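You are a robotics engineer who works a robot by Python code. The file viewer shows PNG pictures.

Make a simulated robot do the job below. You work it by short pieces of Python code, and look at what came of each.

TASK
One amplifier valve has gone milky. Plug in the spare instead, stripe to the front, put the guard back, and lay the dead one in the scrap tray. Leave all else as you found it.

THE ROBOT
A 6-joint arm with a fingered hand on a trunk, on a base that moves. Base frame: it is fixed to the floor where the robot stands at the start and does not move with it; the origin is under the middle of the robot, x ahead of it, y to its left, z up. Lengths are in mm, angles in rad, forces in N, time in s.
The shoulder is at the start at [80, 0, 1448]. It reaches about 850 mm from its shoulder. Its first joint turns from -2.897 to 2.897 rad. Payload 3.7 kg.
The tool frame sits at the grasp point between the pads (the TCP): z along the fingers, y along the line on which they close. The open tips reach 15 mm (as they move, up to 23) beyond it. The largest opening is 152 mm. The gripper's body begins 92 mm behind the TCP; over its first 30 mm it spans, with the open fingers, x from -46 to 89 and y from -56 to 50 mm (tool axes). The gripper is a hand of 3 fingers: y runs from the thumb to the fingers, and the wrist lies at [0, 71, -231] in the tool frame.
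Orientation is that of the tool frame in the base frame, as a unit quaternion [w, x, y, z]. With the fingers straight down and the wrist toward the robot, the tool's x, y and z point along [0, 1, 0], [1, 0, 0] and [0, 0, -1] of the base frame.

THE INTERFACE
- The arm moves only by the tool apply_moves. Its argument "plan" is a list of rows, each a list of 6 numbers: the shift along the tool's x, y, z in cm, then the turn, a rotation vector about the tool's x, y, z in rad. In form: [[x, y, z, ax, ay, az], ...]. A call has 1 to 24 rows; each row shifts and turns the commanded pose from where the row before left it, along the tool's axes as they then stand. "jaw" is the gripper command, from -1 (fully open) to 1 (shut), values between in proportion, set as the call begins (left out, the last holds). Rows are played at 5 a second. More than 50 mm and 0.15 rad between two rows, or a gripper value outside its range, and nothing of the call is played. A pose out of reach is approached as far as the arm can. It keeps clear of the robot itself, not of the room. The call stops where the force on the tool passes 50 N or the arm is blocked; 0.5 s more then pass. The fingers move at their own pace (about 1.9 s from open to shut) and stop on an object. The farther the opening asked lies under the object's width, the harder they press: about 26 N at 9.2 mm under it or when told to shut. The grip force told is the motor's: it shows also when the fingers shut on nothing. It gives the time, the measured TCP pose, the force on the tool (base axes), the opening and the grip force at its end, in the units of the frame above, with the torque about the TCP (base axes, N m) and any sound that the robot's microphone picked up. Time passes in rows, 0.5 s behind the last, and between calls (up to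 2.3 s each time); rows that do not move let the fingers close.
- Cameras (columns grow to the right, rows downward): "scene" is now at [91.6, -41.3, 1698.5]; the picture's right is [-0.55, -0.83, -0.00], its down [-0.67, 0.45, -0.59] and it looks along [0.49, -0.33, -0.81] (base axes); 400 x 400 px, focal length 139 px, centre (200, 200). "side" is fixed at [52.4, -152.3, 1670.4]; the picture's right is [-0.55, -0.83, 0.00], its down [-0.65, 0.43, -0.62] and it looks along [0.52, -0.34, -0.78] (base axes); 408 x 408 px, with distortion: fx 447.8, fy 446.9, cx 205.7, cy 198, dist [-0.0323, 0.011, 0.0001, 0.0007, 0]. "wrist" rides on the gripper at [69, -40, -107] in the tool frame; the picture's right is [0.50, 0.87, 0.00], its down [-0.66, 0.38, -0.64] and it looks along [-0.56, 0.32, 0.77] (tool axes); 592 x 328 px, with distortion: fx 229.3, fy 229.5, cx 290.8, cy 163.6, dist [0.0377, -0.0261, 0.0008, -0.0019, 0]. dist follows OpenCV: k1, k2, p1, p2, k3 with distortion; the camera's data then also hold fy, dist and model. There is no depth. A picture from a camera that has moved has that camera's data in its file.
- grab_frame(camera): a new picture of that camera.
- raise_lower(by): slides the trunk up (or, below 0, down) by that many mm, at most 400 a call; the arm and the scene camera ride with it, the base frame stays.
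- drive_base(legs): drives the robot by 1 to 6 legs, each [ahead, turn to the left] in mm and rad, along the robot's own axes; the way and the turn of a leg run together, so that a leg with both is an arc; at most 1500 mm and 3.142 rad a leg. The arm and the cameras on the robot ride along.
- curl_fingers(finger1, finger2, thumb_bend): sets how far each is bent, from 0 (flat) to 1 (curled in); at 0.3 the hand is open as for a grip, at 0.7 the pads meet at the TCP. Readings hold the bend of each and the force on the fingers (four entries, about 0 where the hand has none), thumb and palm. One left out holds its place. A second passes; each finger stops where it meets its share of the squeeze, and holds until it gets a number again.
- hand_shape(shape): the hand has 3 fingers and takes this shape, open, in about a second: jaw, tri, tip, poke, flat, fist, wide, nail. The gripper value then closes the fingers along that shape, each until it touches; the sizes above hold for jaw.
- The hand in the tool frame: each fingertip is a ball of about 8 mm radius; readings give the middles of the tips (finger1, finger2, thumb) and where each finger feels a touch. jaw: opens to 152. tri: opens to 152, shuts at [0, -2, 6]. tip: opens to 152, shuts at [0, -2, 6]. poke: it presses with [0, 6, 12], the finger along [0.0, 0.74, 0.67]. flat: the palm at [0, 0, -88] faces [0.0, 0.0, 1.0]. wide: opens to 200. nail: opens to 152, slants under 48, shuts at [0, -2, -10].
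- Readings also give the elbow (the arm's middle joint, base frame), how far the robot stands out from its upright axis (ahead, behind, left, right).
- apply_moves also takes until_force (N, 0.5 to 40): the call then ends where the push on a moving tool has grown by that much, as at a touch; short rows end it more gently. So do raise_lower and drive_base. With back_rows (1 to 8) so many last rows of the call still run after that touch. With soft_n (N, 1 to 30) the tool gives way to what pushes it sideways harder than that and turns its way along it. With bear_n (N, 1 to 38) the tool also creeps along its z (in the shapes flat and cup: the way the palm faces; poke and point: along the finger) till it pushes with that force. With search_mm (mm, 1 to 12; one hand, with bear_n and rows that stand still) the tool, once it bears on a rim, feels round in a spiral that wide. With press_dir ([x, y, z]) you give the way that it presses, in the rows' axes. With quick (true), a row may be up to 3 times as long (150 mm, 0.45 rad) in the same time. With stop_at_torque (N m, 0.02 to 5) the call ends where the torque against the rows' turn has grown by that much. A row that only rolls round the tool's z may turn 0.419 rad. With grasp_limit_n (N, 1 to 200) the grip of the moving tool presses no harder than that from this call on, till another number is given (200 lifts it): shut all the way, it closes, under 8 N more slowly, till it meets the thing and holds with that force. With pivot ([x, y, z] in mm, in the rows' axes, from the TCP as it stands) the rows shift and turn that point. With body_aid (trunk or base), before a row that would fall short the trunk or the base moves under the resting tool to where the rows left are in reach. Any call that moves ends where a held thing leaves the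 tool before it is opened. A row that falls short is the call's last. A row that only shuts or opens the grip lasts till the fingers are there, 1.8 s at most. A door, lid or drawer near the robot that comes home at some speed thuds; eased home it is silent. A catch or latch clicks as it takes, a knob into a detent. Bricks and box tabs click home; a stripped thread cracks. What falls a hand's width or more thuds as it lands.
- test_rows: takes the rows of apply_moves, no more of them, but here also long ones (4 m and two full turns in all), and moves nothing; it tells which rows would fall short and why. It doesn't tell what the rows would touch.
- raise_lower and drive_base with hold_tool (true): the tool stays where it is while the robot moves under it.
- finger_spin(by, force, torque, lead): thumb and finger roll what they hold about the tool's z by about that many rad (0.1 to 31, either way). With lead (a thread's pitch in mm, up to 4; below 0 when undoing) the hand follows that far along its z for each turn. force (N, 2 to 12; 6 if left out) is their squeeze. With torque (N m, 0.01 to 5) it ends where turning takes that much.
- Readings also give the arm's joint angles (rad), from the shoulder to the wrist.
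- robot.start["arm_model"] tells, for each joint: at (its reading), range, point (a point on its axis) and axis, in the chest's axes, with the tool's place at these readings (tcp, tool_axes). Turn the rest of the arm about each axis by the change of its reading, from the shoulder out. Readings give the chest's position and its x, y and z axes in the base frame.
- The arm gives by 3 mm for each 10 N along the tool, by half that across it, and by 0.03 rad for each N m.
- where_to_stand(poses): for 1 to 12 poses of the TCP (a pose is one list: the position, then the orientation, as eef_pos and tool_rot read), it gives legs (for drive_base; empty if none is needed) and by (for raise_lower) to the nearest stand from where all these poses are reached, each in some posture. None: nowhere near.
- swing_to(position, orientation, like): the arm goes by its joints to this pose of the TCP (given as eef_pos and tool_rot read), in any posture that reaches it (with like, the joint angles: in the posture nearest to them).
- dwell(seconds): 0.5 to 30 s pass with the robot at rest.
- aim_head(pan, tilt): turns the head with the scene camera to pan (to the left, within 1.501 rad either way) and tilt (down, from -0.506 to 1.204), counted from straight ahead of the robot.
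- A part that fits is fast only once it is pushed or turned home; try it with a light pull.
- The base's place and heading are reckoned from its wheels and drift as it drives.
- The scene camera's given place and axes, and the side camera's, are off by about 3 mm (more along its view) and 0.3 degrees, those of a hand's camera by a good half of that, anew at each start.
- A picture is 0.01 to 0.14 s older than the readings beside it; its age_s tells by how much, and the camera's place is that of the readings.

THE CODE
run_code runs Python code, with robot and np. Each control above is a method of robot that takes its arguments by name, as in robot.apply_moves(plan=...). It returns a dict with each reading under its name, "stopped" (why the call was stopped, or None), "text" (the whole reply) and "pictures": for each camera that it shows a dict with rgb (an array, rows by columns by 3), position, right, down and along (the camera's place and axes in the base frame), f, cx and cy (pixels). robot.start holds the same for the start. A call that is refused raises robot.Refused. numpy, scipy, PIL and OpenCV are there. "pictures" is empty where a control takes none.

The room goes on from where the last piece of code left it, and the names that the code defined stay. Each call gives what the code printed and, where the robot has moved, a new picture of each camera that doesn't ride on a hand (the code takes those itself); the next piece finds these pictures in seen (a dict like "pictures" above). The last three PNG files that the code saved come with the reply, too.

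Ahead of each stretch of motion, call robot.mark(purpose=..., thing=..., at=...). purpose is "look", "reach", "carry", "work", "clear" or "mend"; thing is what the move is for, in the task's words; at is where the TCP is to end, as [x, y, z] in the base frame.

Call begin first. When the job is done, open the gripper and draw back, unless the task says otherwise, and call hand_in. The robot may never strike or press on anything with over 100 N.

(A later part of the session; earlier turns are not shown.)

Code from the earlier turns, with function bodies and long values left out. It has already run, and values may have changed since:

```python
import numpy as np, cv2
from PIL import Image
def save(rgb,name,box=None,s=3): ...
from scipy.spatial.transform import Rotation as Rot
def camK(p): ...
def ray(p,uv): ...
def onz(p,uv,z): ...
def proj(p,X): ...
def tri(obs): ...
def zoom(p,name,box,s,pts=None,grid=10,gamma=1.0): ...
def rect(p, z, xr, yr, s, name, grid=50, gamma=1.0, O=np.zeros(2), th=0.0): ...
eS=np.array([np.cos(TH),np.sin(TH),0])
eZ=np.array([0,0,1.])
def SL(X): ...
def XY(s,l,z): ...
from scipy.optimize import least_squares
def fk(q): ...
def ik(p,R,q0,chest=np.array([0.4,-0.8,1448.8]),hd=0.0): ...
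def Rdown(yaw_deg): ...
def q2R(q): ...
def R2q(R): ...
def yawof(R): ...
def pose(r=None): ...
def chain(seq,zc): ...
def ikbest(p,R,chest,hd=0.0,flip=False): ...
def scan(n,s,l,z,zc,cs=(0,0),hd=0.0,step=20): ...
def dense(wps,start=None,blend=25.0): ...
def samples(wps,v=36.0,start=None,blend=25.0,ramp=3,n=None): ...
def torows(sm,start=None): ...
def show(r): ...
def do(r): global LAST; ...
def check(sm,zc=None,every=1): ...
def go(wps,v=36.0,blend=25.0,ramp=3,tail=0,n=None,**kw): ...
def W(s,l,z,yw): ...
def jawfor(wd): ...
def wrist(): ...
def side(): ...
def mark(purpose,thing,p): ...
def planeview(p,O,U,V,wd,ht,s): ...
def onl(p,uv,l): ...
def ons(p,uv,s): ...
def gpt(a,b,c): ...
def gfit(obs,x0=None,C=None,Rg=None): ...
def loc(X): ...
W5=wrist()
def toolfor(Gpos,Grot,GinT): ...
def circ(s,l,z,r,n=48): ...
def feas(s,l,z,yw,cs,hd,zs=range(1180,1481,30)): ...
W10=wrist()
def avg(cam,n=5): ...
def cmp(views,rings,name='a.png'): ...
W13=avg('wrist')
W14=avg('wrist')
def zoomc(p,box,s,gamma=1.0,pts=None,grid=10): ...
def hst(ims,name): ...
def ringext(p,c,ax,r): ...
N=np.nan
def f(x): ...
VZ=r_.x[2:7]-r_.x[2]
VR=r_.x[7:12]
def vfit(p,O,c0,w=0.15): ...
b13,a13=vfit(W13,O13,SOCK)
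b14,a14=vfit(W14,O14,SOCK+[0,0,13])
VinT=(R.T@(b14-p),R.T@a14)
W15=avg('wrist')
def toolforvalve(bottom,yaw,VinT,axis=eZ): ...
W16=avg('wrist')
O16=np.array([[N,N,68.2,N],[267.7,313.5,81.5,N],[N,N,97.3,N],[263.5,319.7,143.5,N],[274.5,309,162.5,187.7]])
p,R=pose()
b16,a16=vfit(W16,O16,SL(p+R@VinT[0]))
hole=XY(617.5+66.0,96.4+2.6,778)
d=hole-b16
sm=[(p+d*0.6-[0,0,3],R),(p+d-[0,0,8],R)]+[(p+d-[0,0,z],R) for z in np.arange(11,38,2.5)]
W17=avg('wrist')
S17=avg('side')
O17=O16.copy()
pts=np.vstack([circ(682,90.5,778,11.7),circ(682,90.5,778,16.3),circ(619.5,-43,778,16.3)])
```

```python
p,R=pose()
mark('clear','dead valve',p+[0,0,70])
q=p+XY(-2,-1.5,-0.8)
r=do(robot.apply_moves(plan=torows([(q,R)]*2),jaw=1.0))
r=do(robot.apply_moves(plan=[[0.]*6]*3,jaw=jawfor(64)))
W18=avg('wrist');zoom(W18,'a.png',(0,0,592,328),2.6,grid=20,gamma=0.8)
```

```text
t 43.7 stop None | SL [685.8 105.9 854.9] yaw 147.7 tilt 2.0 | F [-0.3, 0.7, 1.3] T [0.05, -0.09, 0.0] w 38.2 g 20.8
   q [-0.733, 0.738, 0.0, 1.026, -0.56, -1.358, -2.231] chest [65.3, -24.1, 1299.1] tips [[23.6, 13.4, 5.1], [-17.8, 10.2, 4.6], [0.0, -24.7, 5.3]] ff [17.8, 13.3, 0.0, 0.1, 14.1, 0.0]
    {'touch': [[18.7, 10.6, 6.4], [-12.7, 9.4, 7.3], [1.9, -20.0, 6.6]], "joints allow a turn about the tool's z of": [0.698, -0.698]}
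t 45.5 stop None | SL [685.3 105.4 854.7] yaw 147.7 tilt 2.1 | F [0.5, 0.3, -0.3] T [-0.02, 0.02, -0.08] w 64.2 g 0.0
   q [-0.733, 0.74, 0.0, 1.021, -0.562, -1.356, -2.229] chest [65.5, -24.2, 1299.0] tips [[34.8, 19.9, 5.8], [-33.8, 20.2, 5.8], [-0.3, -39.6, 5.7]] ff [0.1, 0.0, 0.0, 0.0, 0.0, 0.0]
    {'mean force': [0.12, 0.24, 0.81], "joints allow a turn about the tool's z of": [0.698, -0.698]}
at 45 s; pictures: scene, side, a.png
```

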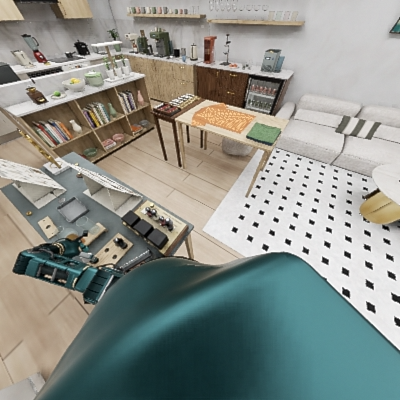

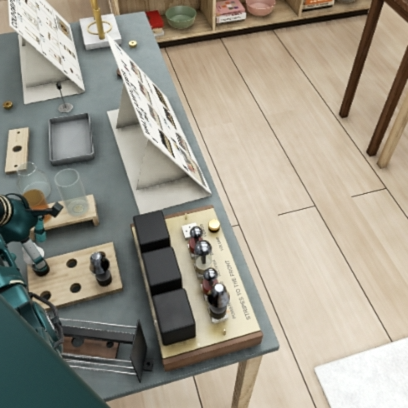

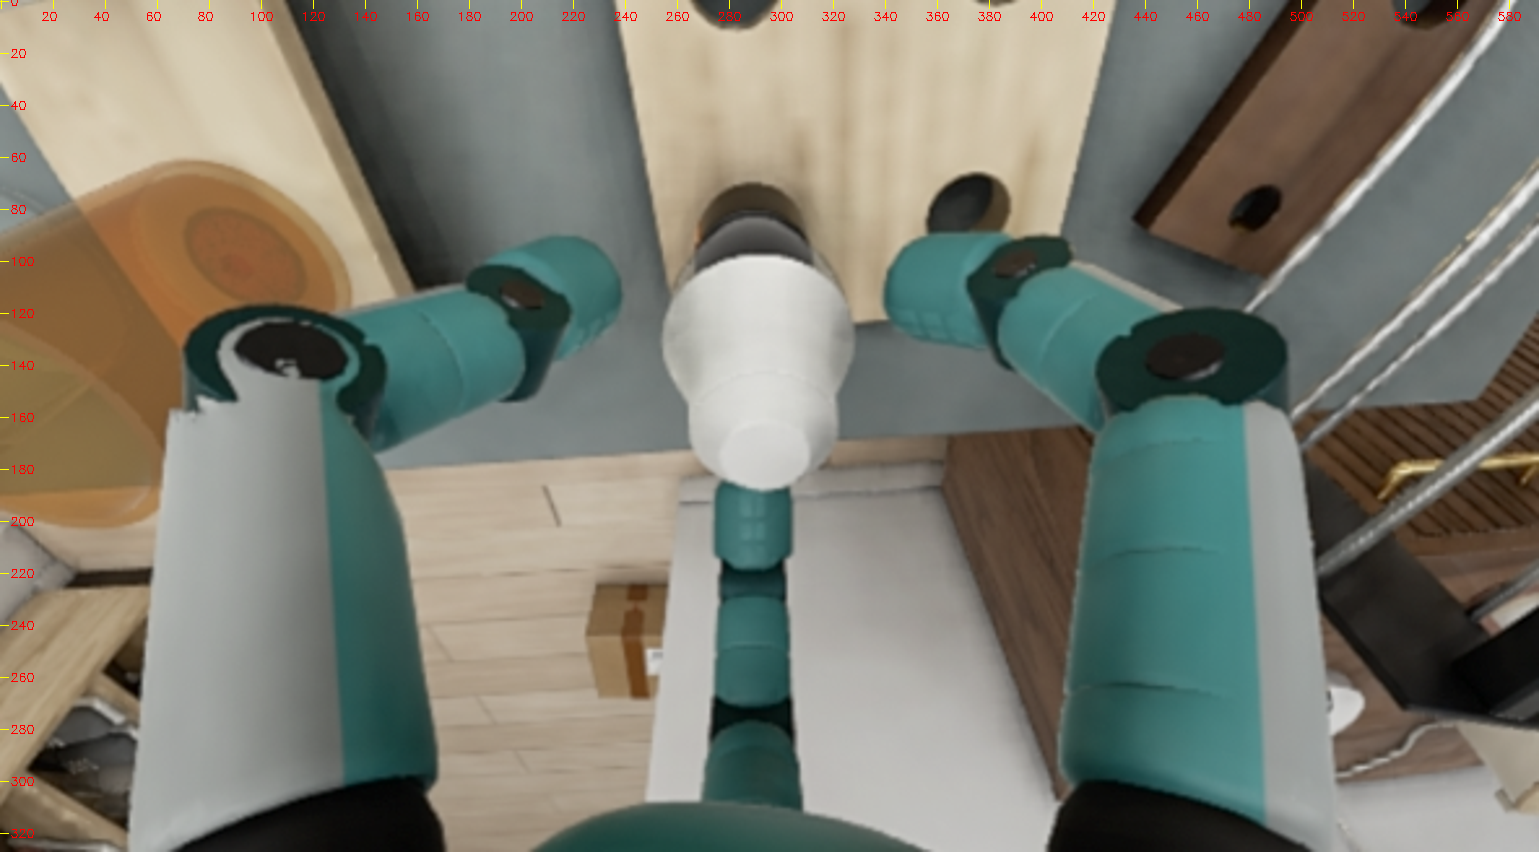

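```python
DEAD=pose()
p,R=pose()
mark('reach','spare valve',XY(621,-36,915))
wp=[(p+[0,0,72],R),W(621,-36,935,152),W(621,-36,912,152)]
sm=samples(wp,v=30,blend=25);check(sm,every=4)
r=go(wp,v=30,blend=25)
W19=avg('wrist');zoom(W19,'a.png',(0,0,592,328),2.6,grid=20,gamma=0.8)
zoom(W19,'b.png',(245,35,335,150),10,gamma=0.7)
```

```text
0 [685. 105. 864.] 148 [-0.73  0.74  0.    1.05 -0.56 -1.38 -2.25] 0.0 elb [ 385.   57. 1072.]
4 [669.  70. 929.] 149 [-0.67  0.7   0.    1.4  -0.51 -1.6  -2.46] 0.0 elb [ 379.   39. 1060.]
8 [624. -30. 933.] 152 [-0.46  0.51  0.    1.77 -0.36 -1.67 -2.71] 0.0 elb [ 341.  -15. 1019.]
10 [621. -36. 912.] 152 [-0.45  0.47  0.    1.75 -0.35 -1.61 -2.71] 0.0 elb [ 330.  -19. 1011.]
t 48.0 stop None | SL [619.3 -37.7 909.7] yaw 151.8 tilt 0.2 | F [-0.1, 0.7, 1.1] T [0.02, 0.0, 0.01] w 64.2 g 0.2
   q [-0.447, 0.468, 0.0, 1.754, -0.349, -1.6, -2.704] chest [65.6, -24.2, 1299.0] tips [[34.8, 19.9, 5.8], [-33.8, 20.2, 5.8], [-0.3, -39.6, 5.7]] ff [0.0, 0.0, 0.0, 0.1, 0.1, 0.1]
    {"joints allow a turn about the tool's z of": [1.047, -0.175]}
at 48 s; pictures: scene, side, a.png, b.png
```

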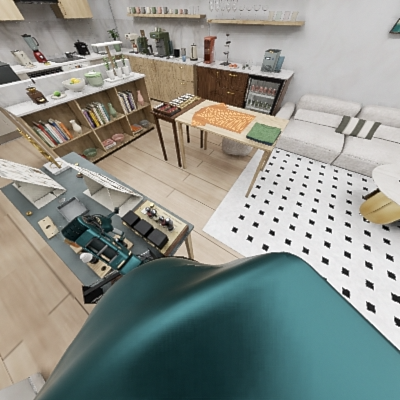

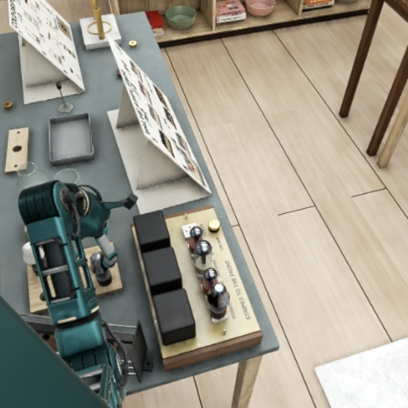

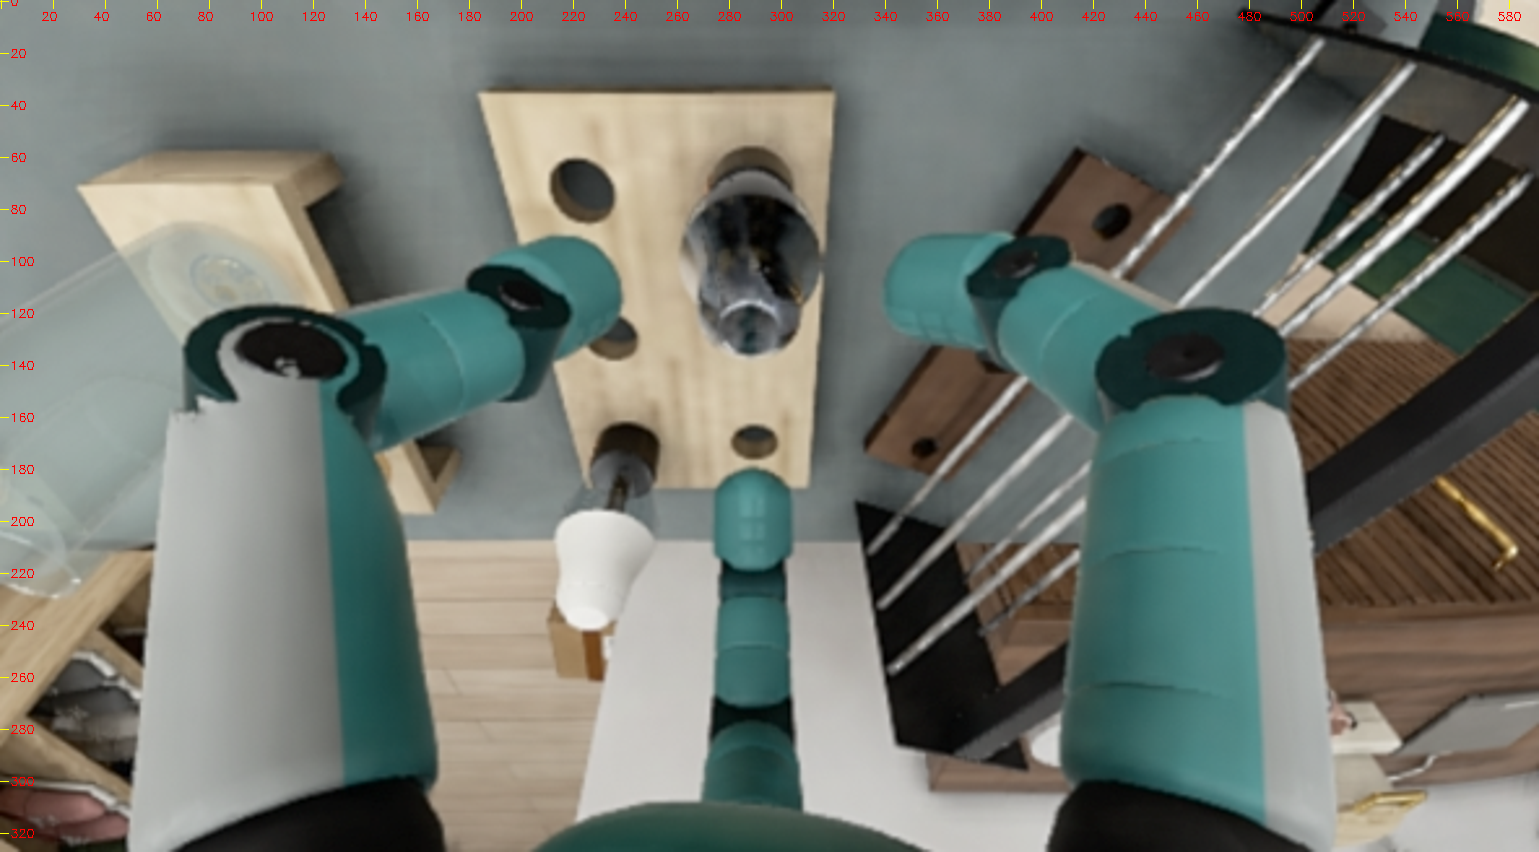

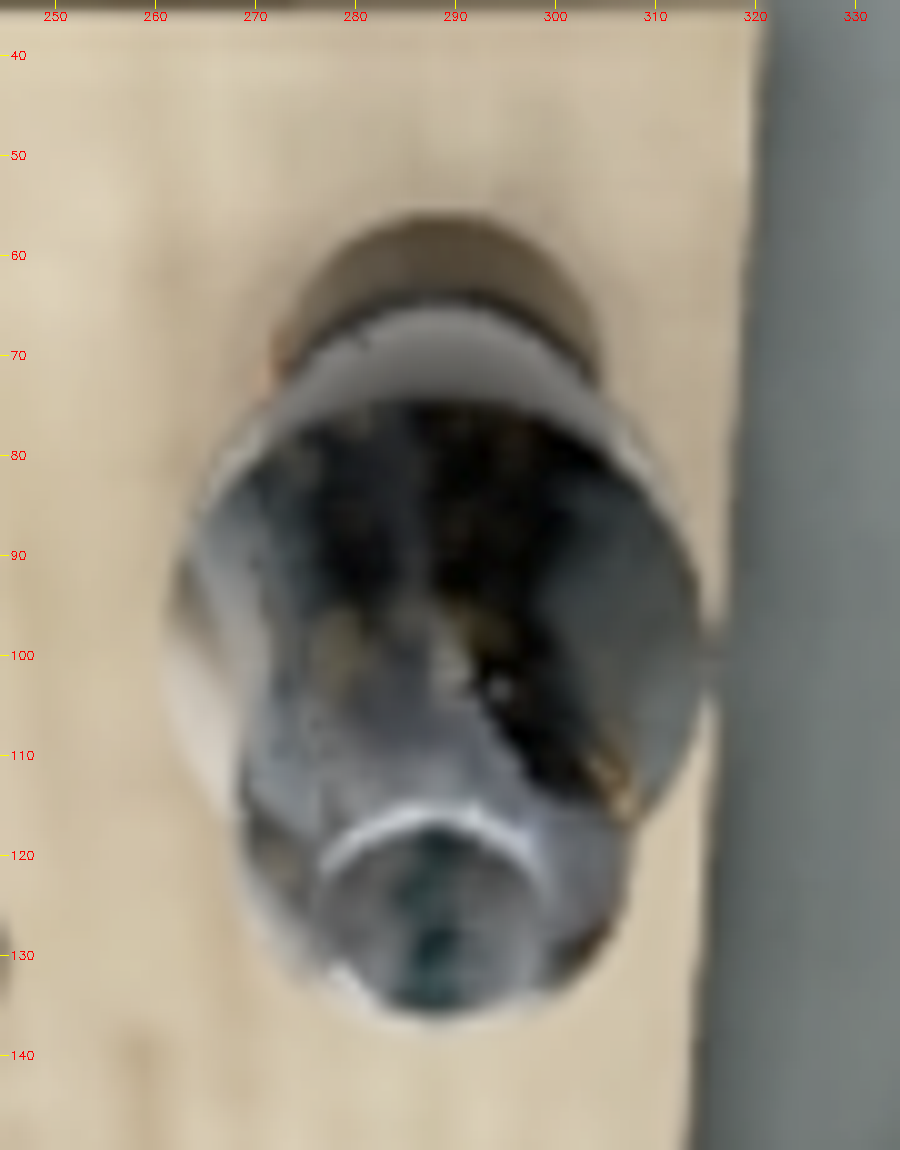

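```python
O19=np.array([[N,N,55.7,N],[N,N,64.8,N],[261,315.3,74.3,N],[268,307.7,N,N],[N,N,N,137.3]])
b19,a19=vfit(W19,O19,[620,-36,778],w=2)
def vfitz(p,O,c0):
    def f(x):
        res=[]
        for i in range(5):
            d=ringext(p,XY(x[0],x[1],c0[2])+eZ*VZ[i],eZ,VR[i])-O[i];res+=list(d[~np.isnan(d)])
        return np.array(res)
    r=least_squares(f,c0[:2]);print(r.x.round(1),r.fun.round(1));return XY(*r.x,c0[2])
b19=vfitz(W19,O19,[620,-36,778])
print('holes',[SL(onz(W19,uv,778)).round(1) for uv in [(223,72.5),(289.5,169)]])
p,R=pose()
# camera sees the valve centred between the fingers at about (1.3,-1.8) in the tool
Rn=Rdown(156);tgp=b19+[0,0,71]-Rn@np.array([1.3,-1.8,0])
print(SL(tgp))
mark('reach','spare valve',tgp)
r=go([(tgp,Rn)],v=20,ramp=2)
W20=avg('wrist');hst([zoomc(W20,(240,50,340,215),7,0.7),zoomc(W18,(240,50,340,215),7,0.7)],'a.png')
```

```text
bottom [624.3 -36.2 780. ] lean s,l deg [-0.  0.] res [-0.   0.2 -0.2  0.3 -0.1  0.1 -0.2 -0.1 -0.   0.1]
[624.3 -35.4] [ 0.3  0.4  0.1  0.   0.   0.3 -0.4 -0.8]
holes [array([691.5, -33.6, 778. ]), array([620.2,  95.5, 778. ])]
[623.179 -33.522 849.   ]
t 49.4 stop None | SL [624.5 -31.2 848.3] yaw 156.0 tilt 0.2 | F [-0.5, 0.5, 0.1] T [-0.03, -0.04, 0.02] w 64.2 g 0.1
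   q [-0.449, 0.405, 0.0, 1.611, -0.314, -1.393, -2.695] chest [65.5, -24.2, 1299.0] tips [[34.8, 19.9, 5.8], [-33.8, 20.2, 5.8], [-0.3, -39.6, 5.7]] ff [0.1, 0.0, 0.1, 0.1, 0.0, 0.0]
    {"joints allow a turn about the tool's z of": [1.396, -0.175]}
at 49 s; pictures: scene, side, t.png, a.png
```

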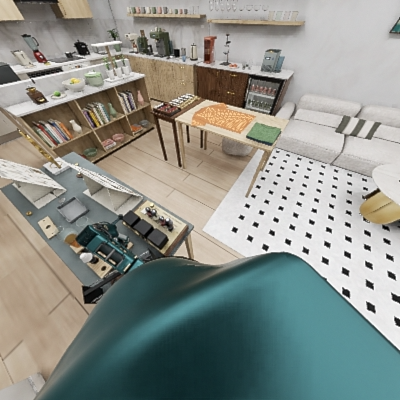

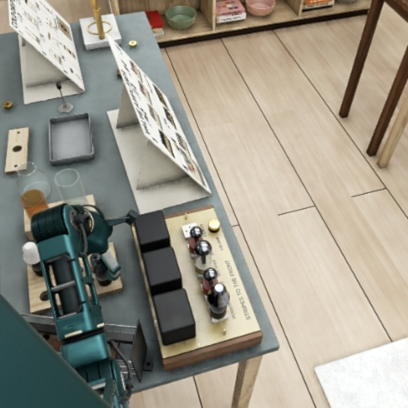

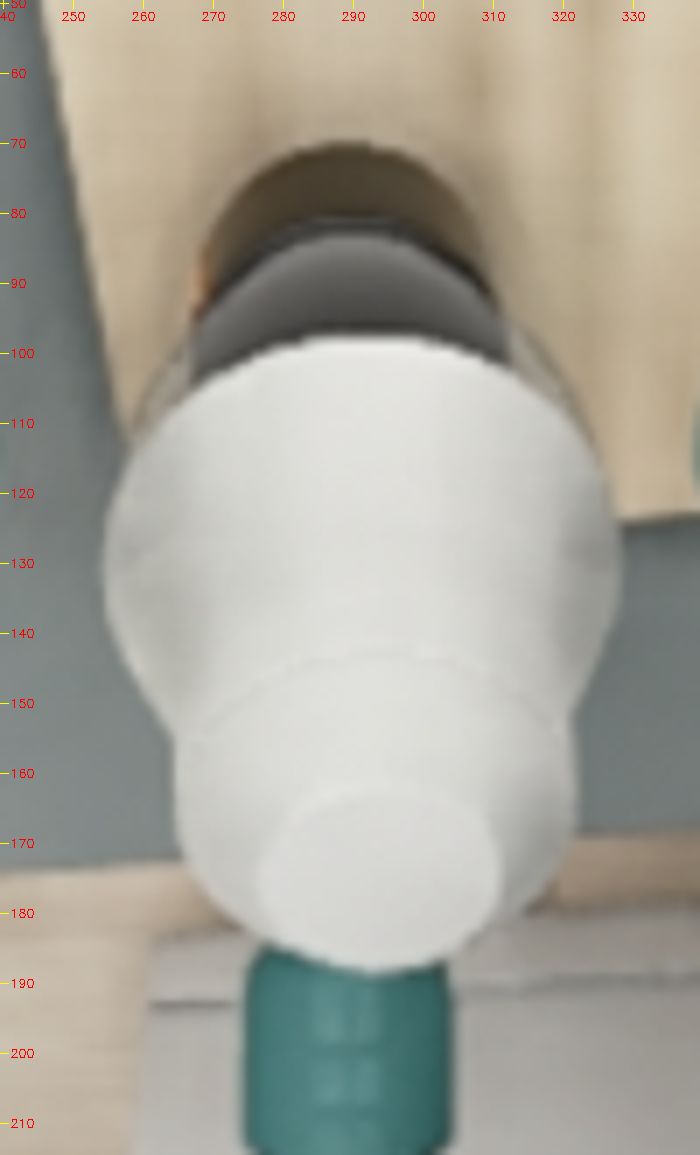

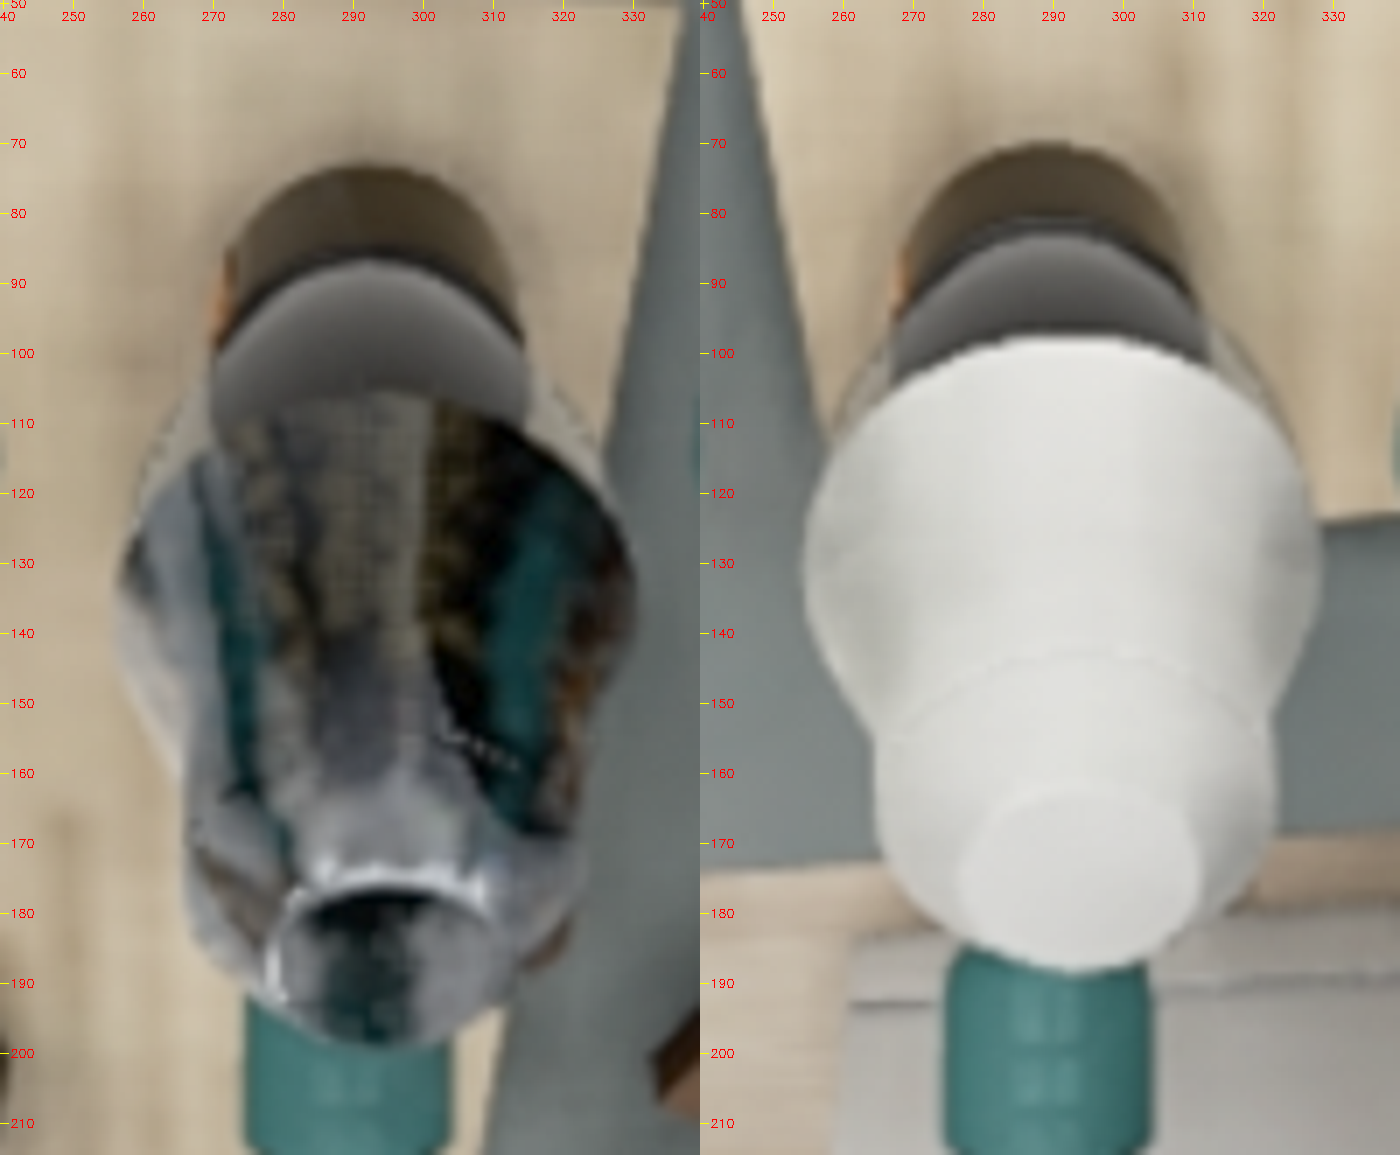

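```python
O20=np.array([[N,N,72.8,N],[269.5,315.5,86.7,N],[255.7,330.7,105.3,N],[265.5,323.8,N,N],[N,N,N,199.3]])
b20,a20=vfit(W20,O20,[624,-35,778],w=2)
p,R=pose();t=R.T@(b20-p);print('in tool',t)
d=R@np.array([t[0]-0.8,t[1]+1.5,0]);print(SL(d))
mark('reach','spare valve',p+d)
r=do(robot.apply_moves(plan=torows([(p+d*.6,R),(p+d,R)])+[[0.]*6]*4,jaw=1.0,grasp_limit_n=26))
W21=avg('wrist');hst([zoomc(W21,(240,50,340,215),7,0.7),zoomc(W14,(240,50,340,215),7,0.7)],'a.png')
```

```text
bottom [624.4 -35.3 779.3] lean s,l deg [-0.2 -0.2] res [-0.5 -0.2  0.4  0.2  0.1  0.3  0.1  0.2 -0.7  0.  -0.3 -0.4]
in tool [ 3.464 -1.669 69.06 ]
[-0.929 -2.503  0.009]
t 51.1 stop None | SL [622.9 -34.1 849.5] yaw 156.3 tilt 0.2 | F [0.8, 1.4, 0.6] T [0.04, 0.0, -0.05] w 38.2 g 25.7
   q [-0.44, 0.401, 0.0, 1.621, -0.304, -1.393, -2.71] chest [65.4, -24.1, 1299.0] tips [[23.8, 14.0, 5.9], [-22.6, 13.0, 6.4], [-0.2, -23.9, 4.7]] ff [16.4, 15.9, 0.0, 0.1, 13.1, 0.1]
    {'mean force': [0.09, 0.23, 0.01], 'touch': [[19.8, 11.2, 7.0], [-19.6, 11.8, 8.1], [1.3, -19.3, 7.2]], "joints allow a turn about the tool's z of": [1.396, -0.175]}
at 51 s; pictures: scene, side, t.png, a.png
```

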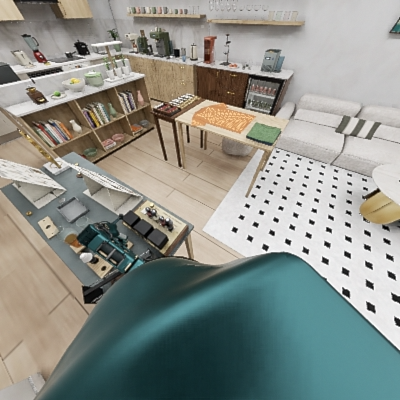

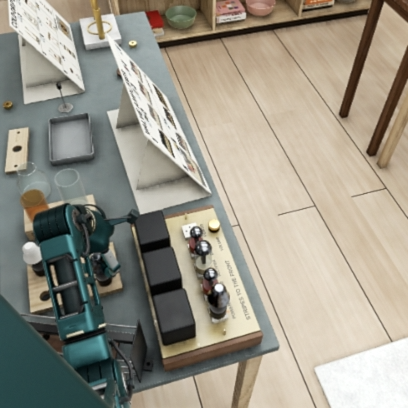

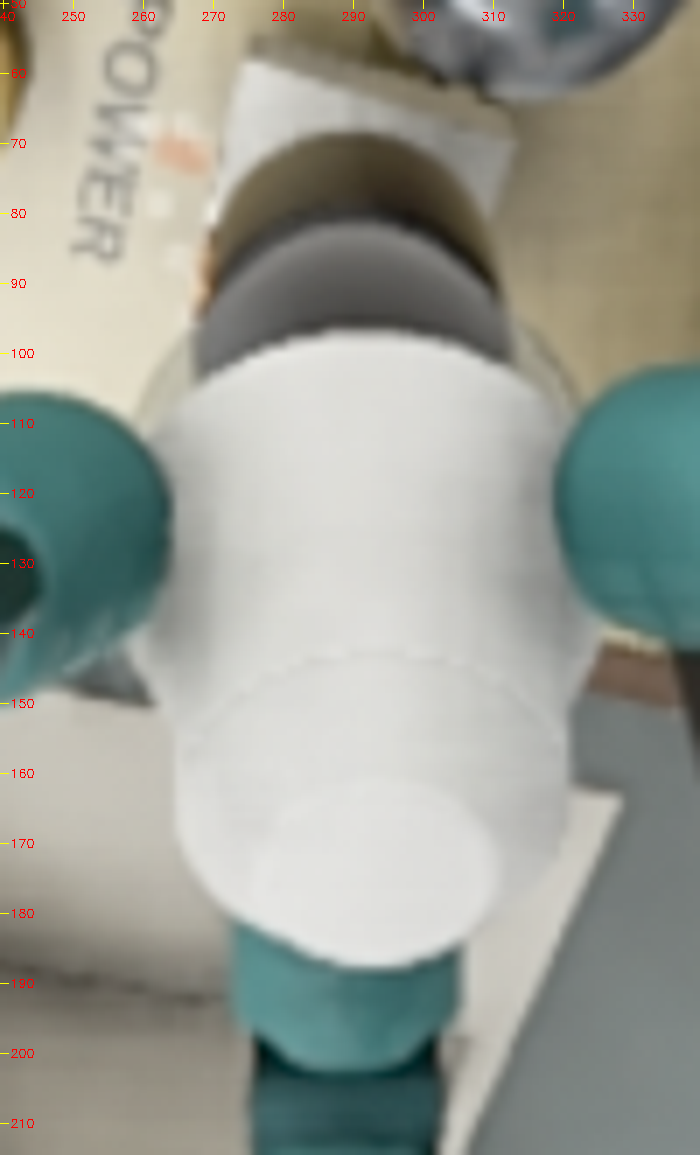

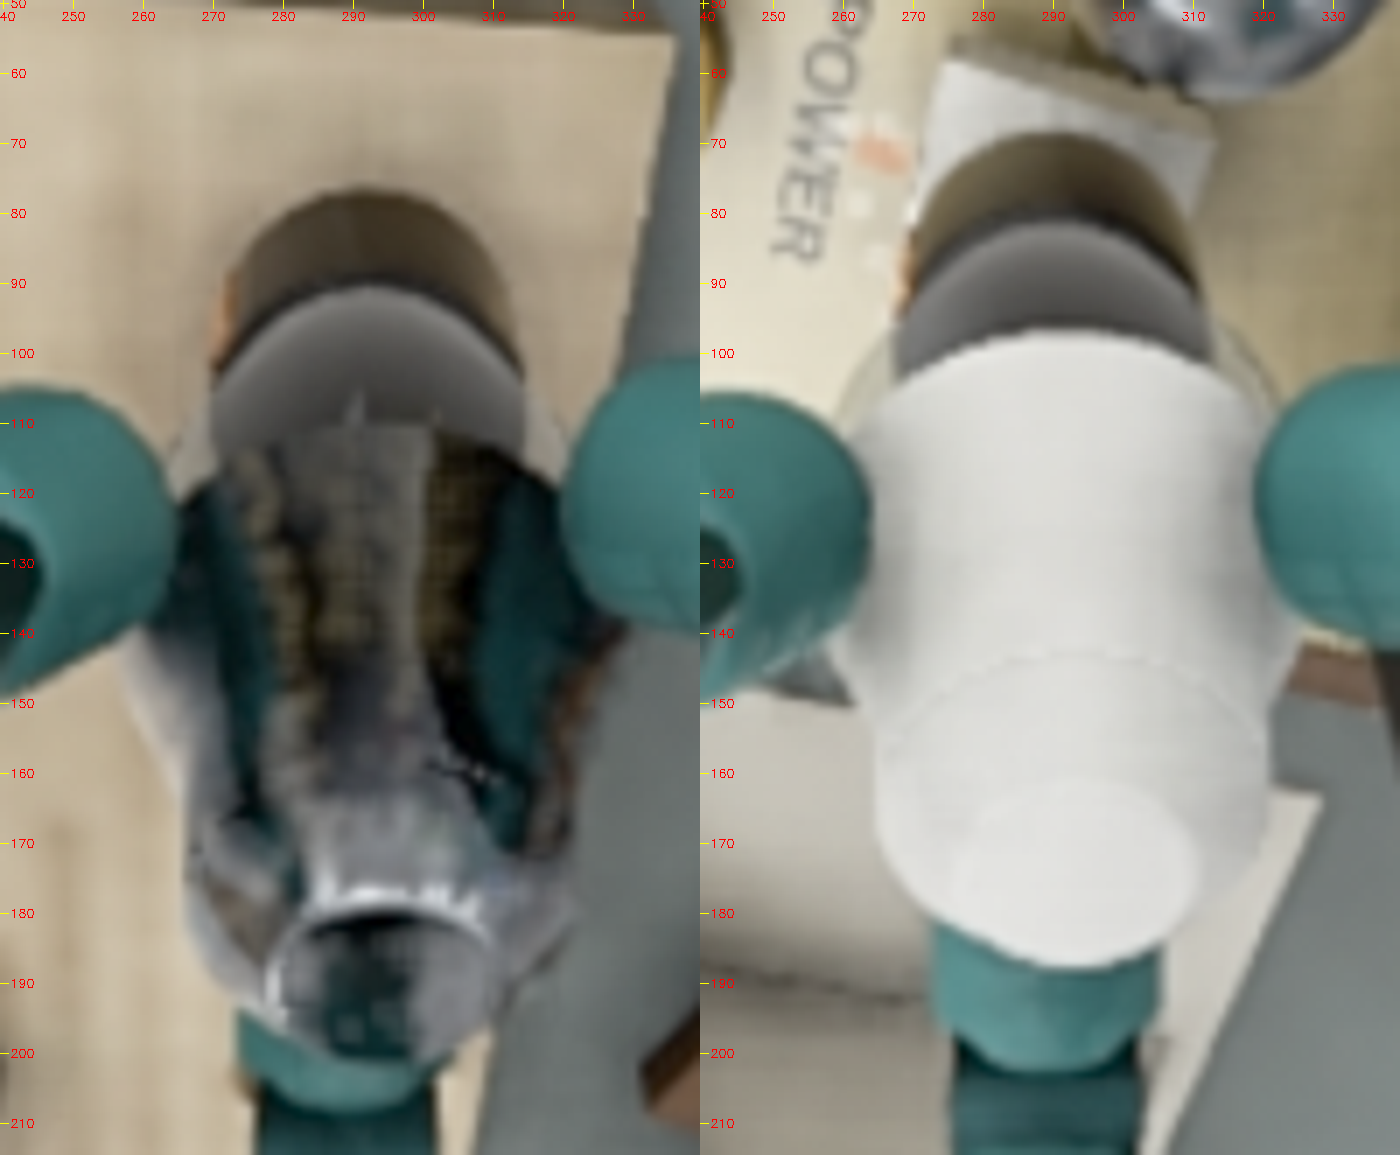

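```python
O21=np.array([[N,N,76.3,N],[269.5,315,90,N],[N,N,110.2,N],[265.5,322,N,N],[277.3,311,N,202]])
b21,a21=vfit(W21,O21,[624,-35,778],w=0.5)
def unwrap(p,b,ax,a0,a1,r=16.6):
    A=np.radians(np.arange(a0,a1,0.125));H=np.arange(34,-6,-0.125)
    e1=eS-ax*(eS@ax);e1/=np.linalg.norm(e1);e2=np.cross(ax,e1)
    X=b+H[:,None,None]*ax+r*(np.cos(A)[None,:,None]*e1+np.sin(A)[None,:,None]*e2)
    uv=proj(p,X.reshape(-1,3)).reshape(len(H),len(A),2).astype(np.float32)
    im=cv2.remap((255*(p['rgb']/255.)**0.7).astype(np.uint8),uv[...,0],uv[...,1],cv2.INTER_CUBIC)
    for a in range(a0,a1,10):
        cv2.line(im,((a-a0)*8,0),((a-a0)*8,12),(255,255,0),1);cv2.putText(im,str(a),((a-a0)*8-12,24),0,0.4,(255,0,0),1)
    return im
ims=[unwrap(W13,b13,a13,200,310),unwrap(W14,b14,a14,200,310),unwrap(W16,b16,a16,270,380),unwrap(W21,b21,a21,270,380),unwrap(W20,b20,a20,270,380)]
Image.fromarray(np.vstack(ims)).save('a.png')
hst([zoomc(W13,(258,75,288,115),16,0.7),zoomc(W16,(260,67,290,107),16,0.7),zoomc(W21,(262,75,292,115),16,0.7)],'b.png')
```

```text
bottom [622.9 -35.8 779. ] lean s,l deg [-0.1 -0.1] res [-0.5 -0.2  0.2  0.7 -0.2  0.3 -0.2 -0.4  0.2 -0.  -0.1 -0. ]
at 51 s; pictures: a.png, t.png, b.png
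```

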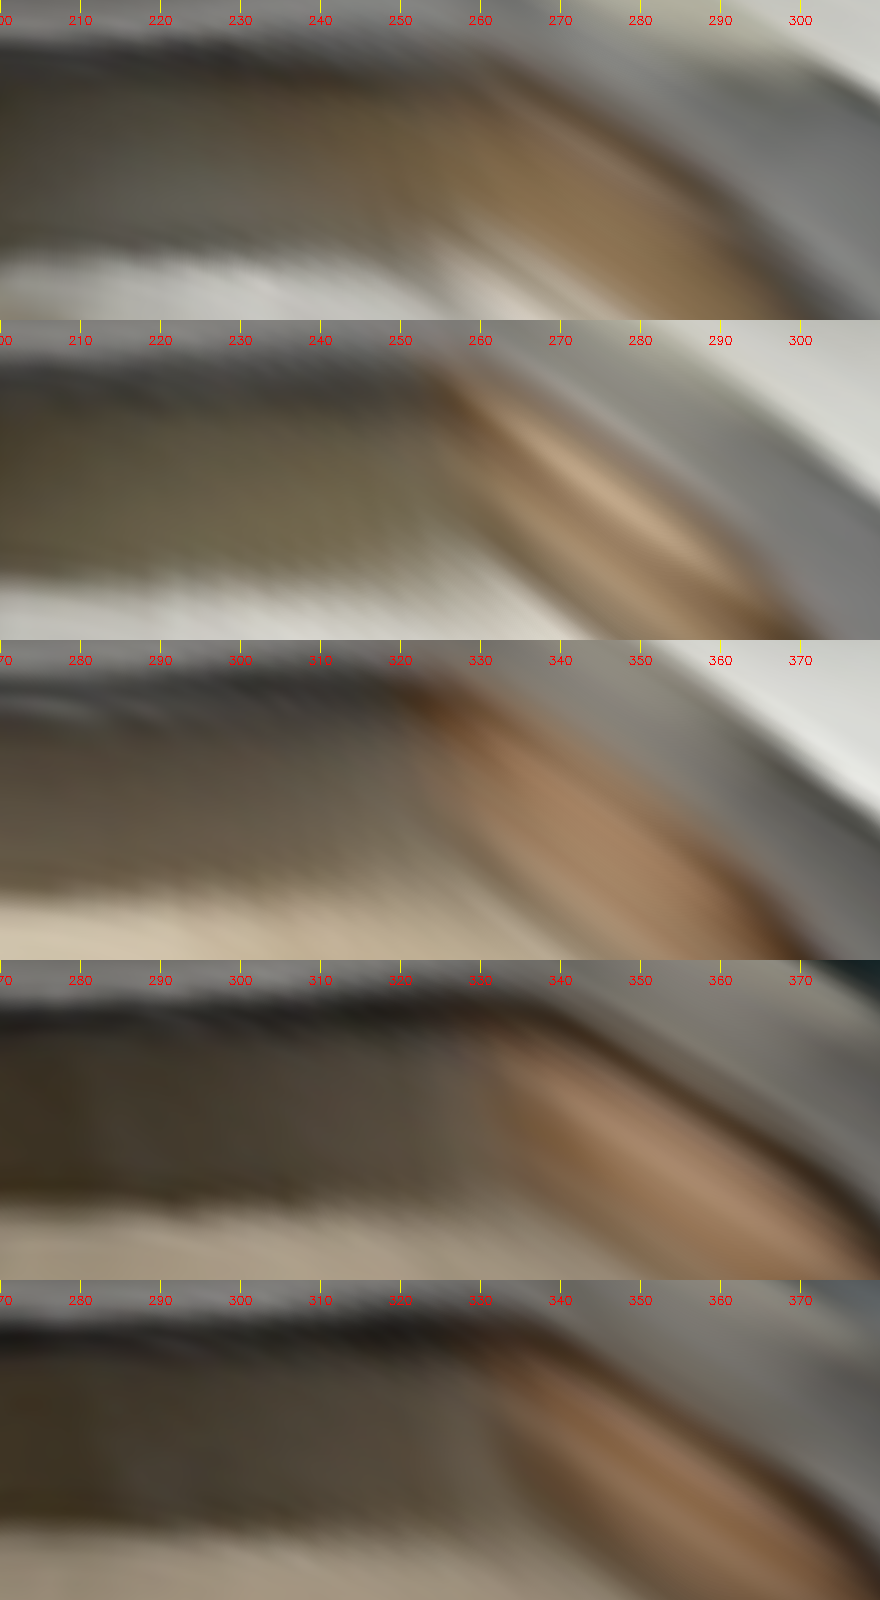

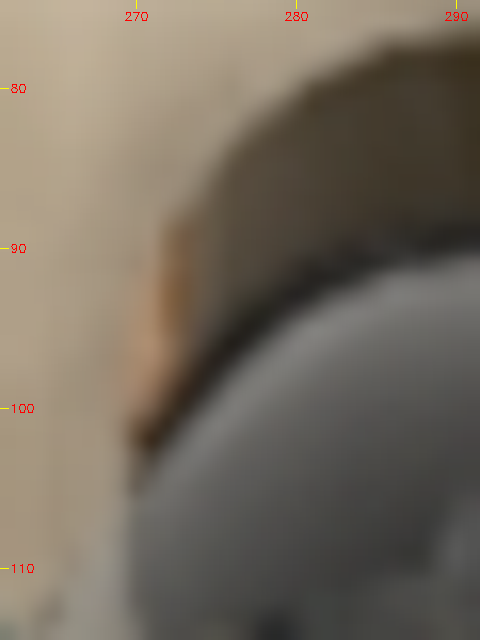

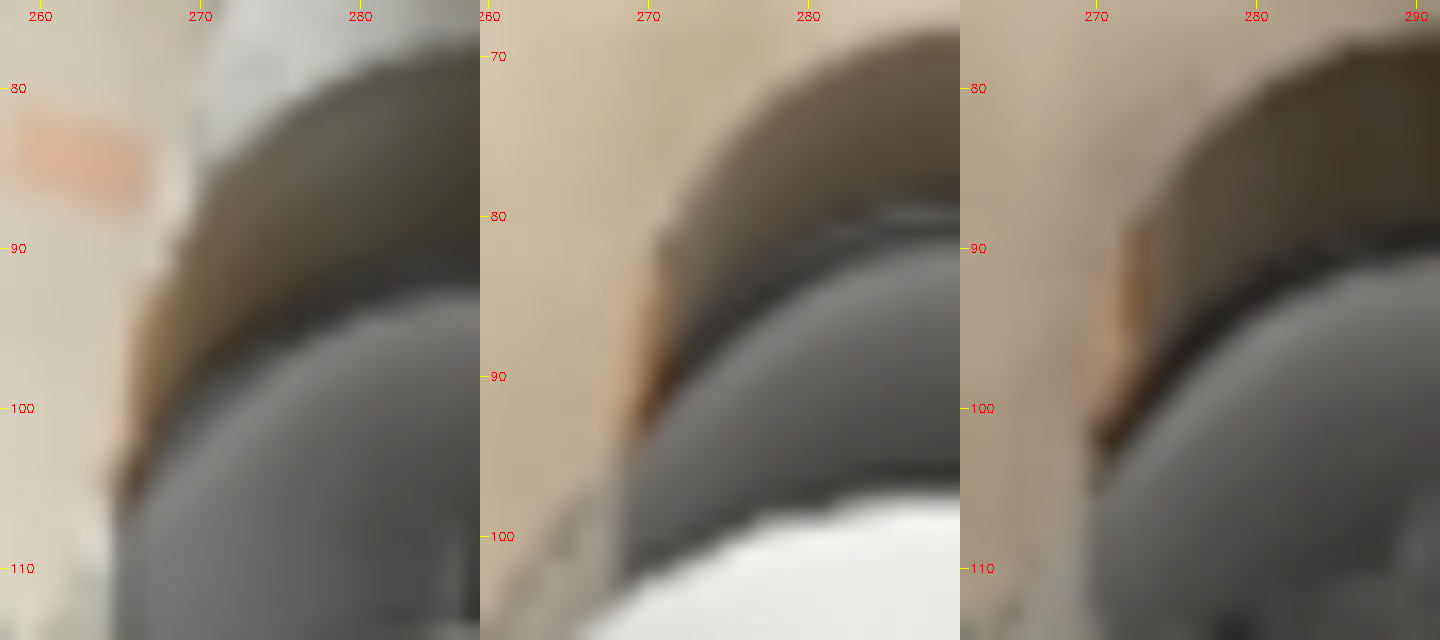

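```python
p,R=pose();VinT=(R.T@(b21-p),R.T@a21);print(VinT)
tg=toolforvalve(XY(667.6,-246,872),82,VinT)
wp=[(p+[0,0,50],R),W(632,-70,995,138),(tg[0]+[0,0,58],tg[1]),tg]
sm=samples(wp,v=32,blend=30);print(len(sm));check(sm,every=2)
```

```text
(array([ 1.55 , -0.932, 70.534]), array([ 0.003,  0.005, -1.   ]))
18
0 [623. -34. 860.] 156 [-0.44  0.41  0.    1.65 -0.3  -1.43 -2.72] 0.0 elb [ 311.  -22. 1000.]
2 [624. -39. 912.] 154 [-0.43  0.48  0.    1.74 -0.32 -1.59 -2.74] 0.0 elb [ 332.  -21. 1012.]
4 [630. -61. 970.] 143 [-0.41  0.6   0.    1.77 -0.43 -1.78 -2.68] 0.0 elb [ 366.  -25. 1038.]
6 [637. -92. 996.] 131 [-0.36  0.69  0.    1.71 -0.52 -1.85 -2.59] 0.0 elb [ 387.  -36. 1057.]
8 [ 645. -130.  997.] 119 [-0.3   0.74  0.    1.6  -0.59 -1.86 -2.47] 0.0 elb [ 399.  -52. 1070.]
10 [ 653. -167.  998.] 107 [-0.24  0.8   0.    1.47 -0.65 -1.86 -2.33] 0.0 elb [ 412.  -69. 1087.]
12 [ 661. -205.  999.] 95 [-0.18  0.88  0.    1.29 -0.7  -1.87 -2.17] 0.0 elb [ 425.  -89. 1110.]
14 [ 668. -241.  998.] 83 [-0.12  0.98  0.    1.07 -0.72 -1.85 -1.99] 0.0 elb [ 437. -109. 1138.]
16 [ 669. -246.  953.] 82 [-0.11  0.94  0.    0.98 -0.7  -1.76 -1.89] 0.0 elb [ 431. -110. 1127.]
17 [ 669. -246.  943.] 82 [-0.11  0.93  0.    0.96 -0.7  -1.74 -1.87] 0.0 elb [ 429. -109. 1124.]
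at 51 s; pictures: none, as the robot has not moved
```

```python
mark('carry','spare valve',XY(669,-246,900))
r=go(wp,v=32,blend=30)
W22=avg('wrist');hst([zoomc(W22,(240,35,340,215),7,0.8),zoomc(W14,(240,35,340,215),7,0.8)],'a.png')
S22=avg('side');zoom(S22,'b.png',(160,175,225,255),12,gamma=0.8)
```

```text
t 55.2 stop None | SL [ 667.5 -246.6  942.3] yaw 81.8 tilt 0.3 | F [-0.4, -0.4, -0.9] T [-0.02, 0.02, 0.02] w 38.5 g 26.0
   q [-0.113, 0.925, 0.0, 0.977, -0.702, -1.747, -1.874] chest [65.6, -24.5, 1299.0] tips [[23.5, 14.0, 5.4], [-22.5, 13.4, 5.1], [-0.3, -23.1, 4.9]] ff [21.5, 20.5, 0.0, 0.0, 18.7, 0.0]
    {'touch': [[19.9, 10.7, 6.7], [-17.5, 11.9, 7.0], [1.2, -18.3, 6.2]], "joints allow a turn about the tool's z of": [0.524, -1.047]}
at 55 s; pictures: scene, side, t.png, a.png, b.png
```

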